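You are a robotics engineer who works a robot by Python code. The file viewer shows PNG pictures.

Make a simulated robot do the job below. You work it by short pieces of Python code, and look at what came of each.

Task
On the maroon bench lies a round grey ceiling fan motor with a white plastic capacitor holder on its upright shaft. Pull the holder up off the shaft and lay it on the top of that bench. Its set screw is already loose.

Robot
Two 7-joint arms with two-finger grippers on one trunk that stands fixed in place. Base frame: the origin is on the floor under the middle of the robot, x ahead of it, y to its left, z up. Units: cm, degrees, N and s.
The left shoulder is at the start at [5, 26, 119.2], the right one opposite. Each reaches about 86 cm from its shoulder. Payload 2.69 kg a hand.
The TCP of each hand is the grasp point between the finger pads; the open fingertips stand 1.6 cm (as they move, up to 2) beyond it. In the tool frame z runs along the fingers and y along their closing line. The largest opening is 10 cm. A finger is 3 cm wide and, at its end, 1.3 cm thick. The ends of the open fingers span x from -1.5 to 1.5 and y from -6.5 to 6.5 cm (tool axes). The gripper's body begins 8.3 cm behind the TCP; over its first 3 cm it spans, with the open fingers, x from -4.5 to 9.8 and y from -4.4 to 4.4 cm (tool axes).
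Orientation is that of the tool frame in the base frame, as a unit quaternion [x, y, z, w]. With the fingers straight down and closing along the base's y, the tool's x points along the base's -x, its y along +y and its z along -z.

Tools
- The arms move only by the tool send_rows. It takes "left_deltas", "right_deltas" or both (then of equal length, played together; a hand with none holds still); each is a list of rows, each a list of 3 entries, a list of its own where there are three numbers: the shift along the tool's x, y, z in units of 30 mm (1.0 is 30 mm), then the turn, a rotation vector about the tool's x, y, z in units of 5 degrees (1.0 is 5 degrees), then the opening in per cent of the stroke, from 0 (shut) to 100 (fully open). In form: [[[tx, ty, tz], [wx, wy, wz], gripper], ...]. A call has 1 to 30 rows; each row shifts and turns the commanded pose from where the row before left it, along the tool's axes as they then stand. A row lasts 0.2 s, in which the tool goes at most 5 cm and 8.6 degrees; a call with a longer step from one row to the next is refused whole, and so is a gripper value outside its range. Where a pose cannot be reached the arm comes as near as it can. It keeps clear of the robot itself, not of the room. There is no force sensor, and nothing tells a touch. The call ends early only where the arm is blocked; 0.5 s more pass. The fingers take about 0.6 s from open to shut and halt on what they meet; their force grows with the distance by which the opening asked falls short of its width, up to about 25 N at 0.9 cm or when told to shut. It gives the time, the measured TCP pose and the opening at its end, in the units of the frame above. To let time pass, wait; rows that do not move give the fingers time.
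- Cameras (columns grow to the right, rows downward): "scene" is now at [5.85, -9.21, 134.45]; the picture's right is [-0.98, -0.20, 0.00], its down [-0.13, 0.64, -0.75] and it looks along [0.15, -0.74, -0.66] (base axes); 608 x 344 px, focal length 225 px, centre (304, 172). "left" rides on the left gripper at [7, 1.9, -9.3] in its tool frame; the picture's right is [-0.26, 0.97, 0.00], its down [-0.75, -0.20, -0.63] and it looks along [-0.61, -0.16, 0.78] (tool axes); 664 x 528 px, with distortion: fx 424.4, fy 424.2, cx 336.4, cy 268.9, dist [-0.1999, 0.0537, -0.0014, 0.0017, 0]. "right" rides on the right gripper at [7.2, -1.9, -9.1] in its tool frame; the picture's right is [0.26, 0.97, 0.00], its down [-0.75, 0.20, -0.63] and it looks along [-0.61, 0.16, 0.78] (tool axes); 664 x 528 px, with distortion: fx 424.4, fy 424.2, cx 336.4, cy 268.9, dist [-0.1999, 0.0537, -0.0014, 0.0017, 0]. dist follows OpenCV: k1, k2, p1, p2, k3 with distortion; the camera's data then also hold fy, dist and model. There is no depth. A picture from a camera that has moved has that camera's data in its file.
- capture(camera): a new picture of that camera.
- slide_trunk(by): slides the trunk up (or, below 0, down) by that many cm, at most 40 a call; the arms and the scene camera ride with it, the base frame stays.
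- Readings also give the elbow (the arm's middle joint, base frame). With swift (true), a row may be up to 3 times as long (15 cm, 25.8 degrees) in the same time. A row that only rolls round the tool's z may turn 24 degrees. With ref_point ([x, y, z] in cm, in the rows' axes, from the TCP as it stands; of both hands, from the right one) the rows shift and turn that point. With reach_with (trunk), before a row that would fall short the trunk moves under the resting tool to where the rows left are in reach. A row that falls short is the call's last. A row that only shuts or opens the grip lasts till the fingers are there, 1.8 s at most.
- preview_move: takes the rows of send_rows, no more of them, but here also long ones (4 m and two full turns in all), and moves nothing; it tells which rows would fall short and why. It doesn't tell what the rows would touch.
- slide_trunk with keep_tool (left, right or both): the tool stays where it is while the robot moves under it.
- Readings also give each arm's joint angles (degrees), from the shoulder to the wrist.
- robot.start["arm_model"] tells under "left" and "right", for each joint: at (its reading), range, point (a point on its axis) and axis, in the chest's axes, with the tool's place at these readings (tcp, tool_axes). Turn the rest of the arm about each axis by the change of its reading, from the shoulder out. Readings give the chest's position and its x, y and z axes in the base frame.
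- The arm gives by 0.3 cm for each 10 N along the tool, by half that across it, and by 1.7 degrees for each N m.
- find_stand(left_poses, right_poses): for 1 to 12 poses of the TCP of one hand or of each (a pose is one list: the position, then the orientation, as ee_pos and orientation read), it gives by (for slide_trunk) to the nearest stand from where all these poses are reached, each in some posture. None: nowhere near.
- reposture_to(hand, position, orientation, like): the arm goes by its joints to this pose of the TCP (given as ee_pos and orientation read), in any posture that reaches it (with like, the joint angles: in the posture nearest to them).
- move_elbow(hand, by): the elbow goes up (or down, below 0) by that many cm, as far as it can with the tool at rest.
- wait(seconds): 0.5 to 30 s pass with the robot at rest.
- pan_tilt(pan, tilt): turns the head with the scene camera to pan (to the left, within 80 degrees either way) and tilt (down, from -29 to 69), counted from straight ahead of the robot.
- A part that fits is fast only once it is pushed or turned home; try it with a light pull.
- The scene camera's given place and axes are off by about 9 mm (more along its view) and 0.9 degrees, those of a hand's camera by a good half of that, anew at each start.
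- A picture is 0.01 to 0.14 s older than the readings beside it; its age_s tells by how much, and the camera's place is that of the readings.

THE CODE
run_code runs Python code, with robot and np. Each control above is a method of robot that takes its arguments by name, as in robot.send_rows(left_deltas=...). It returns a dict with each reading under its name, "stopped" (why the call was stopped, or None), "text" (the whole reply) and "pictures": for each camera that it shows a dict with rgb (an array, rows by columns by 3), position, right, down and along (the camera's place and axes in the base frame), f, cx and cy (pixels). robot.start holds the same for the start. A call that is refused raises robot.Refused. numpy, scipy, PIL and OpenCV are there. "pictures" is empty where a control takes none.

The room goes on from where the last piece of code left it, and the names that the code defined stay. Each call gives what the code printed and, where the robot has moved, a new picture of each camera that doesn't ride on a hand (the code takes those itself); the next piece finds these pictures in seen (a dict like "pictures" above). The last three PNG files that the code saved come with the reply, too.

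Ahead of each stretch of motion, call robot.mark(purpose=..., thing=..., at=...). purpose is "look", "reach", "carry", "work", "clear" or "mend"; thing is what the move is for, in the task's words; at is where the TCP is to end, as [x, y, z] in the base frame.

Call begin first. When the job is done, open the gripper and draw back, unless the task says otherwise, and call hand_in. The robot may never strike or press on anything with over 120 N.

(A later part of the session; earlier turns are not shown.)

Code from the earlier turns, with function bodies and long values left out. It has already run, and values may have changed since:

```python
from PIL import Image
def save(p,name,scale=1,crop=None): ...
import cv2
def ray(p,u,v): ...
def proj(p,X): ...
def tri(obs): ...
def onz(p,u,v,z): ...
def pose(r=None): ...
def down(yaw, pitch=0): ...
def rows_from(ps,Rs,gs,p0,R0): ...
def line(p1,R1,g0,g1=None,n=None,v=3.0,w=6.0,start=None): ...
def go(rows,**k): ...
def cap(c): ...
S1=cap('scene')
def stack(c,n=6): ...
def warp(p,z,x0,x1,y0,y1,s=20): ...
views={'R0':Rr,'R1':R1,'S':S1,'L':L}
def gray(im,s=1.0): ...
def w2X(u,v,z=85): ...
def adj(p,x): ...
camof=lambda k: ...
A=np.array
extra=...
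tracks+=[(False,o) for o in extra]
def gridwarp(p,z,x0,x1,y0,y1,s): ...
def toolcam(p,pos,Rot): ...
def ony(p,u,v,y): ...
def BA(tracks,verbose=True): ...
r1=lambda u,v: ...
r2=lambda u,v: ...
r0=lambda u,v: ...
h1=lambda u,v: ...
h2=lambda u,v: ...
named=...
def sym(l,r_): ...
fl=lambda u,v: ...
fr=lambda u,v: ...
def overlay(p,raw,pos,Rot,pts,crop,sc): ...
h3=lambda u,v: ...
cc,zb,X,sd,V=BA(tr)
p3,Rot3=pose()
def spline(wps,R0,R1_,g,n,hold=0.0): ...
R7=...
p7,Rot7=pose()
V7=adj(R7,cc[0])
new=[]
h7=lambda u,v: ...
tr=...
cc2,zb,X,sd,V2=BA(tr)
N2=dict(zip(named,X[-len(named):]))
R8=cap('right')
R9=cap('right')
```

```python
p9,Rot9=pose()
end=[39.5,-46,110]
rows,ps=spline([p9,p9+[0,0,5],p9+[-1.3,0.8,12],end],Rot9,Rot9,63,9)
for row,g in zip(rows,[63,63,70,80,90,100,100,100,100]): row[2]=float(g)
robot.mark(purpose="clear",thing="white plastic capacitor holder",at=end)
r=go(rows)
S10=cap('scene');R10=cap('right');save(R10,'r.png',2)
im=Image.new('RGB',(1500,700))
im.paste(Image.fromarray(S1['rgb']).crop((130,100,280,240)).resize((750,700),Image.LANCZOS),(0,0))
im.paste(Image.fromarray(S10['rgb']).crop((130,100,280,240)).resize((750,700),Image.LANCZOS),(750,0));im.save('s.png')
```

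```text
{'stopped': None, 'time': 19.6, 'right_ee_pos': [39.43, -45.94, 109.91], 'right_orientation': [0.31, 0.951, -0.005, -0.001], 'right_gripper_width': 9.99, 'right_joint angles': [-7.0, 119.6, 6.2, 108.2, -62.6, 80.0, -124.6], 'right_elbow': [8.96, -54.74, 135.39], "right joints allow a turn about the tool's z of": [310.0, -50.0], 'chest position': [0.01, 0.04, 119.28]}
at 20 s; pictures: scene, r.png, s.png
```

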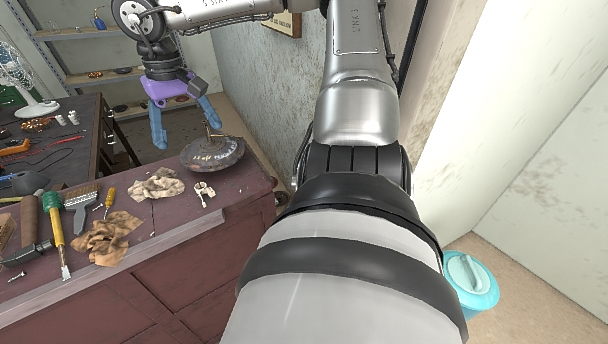

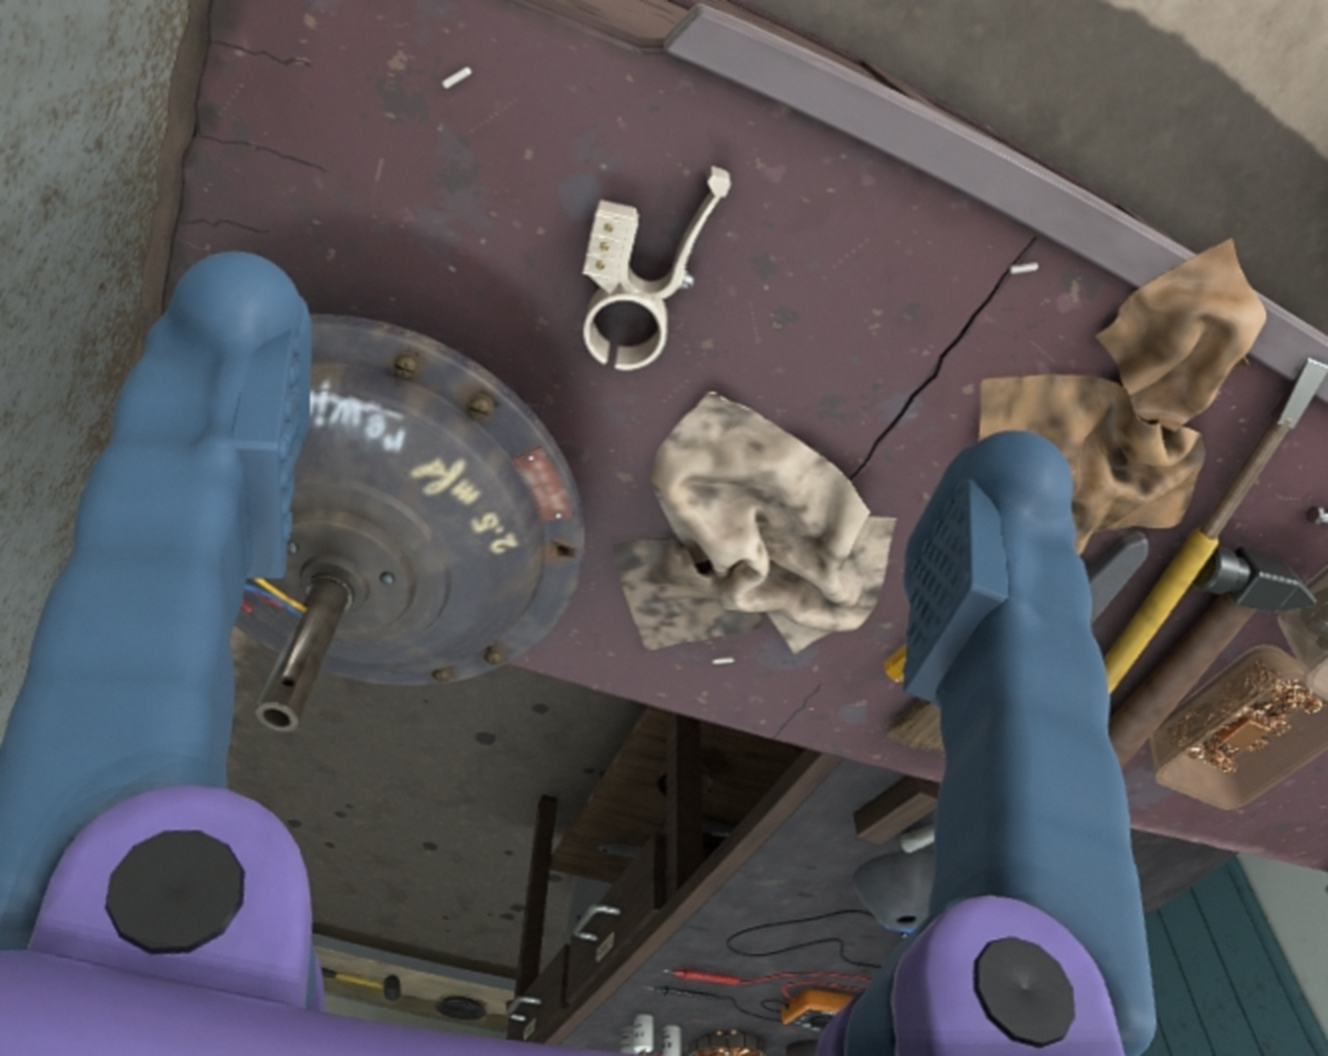

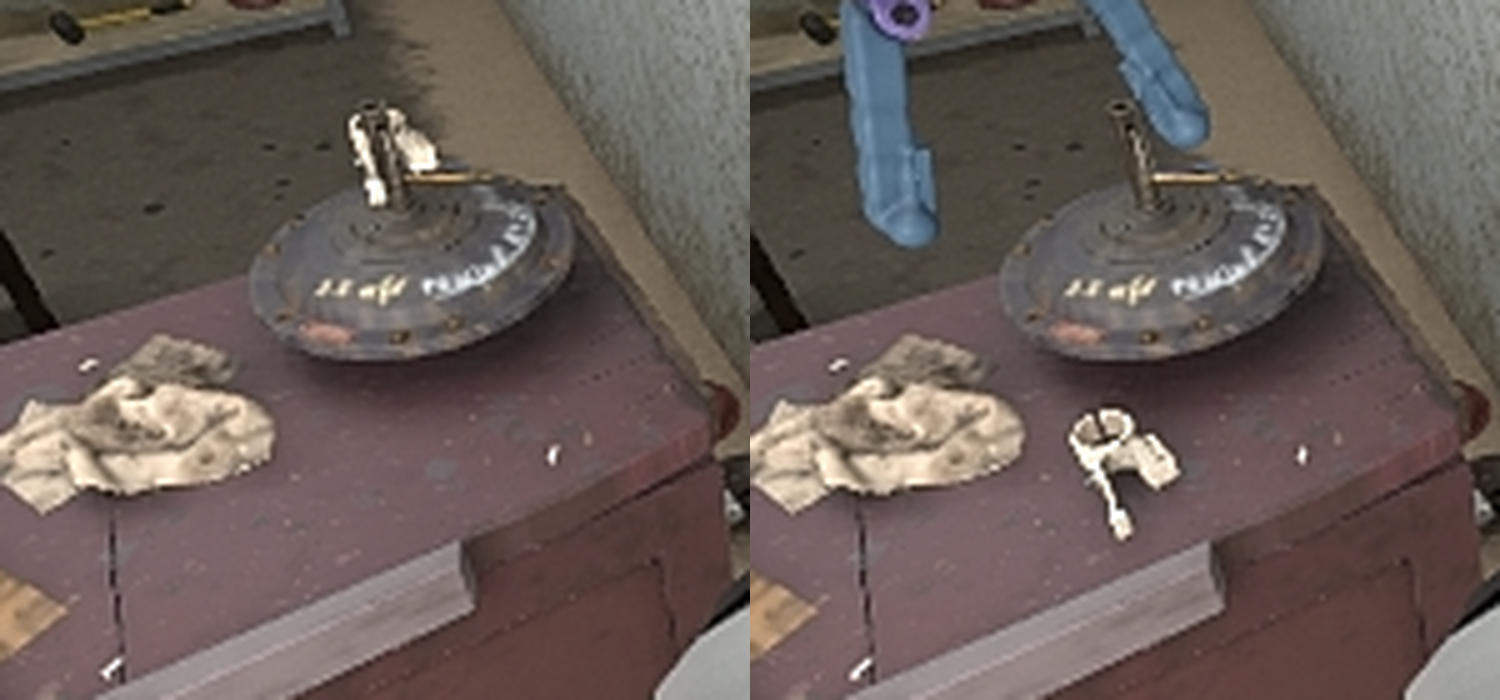

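Request:
hand_in()

```text
Handed in.
```

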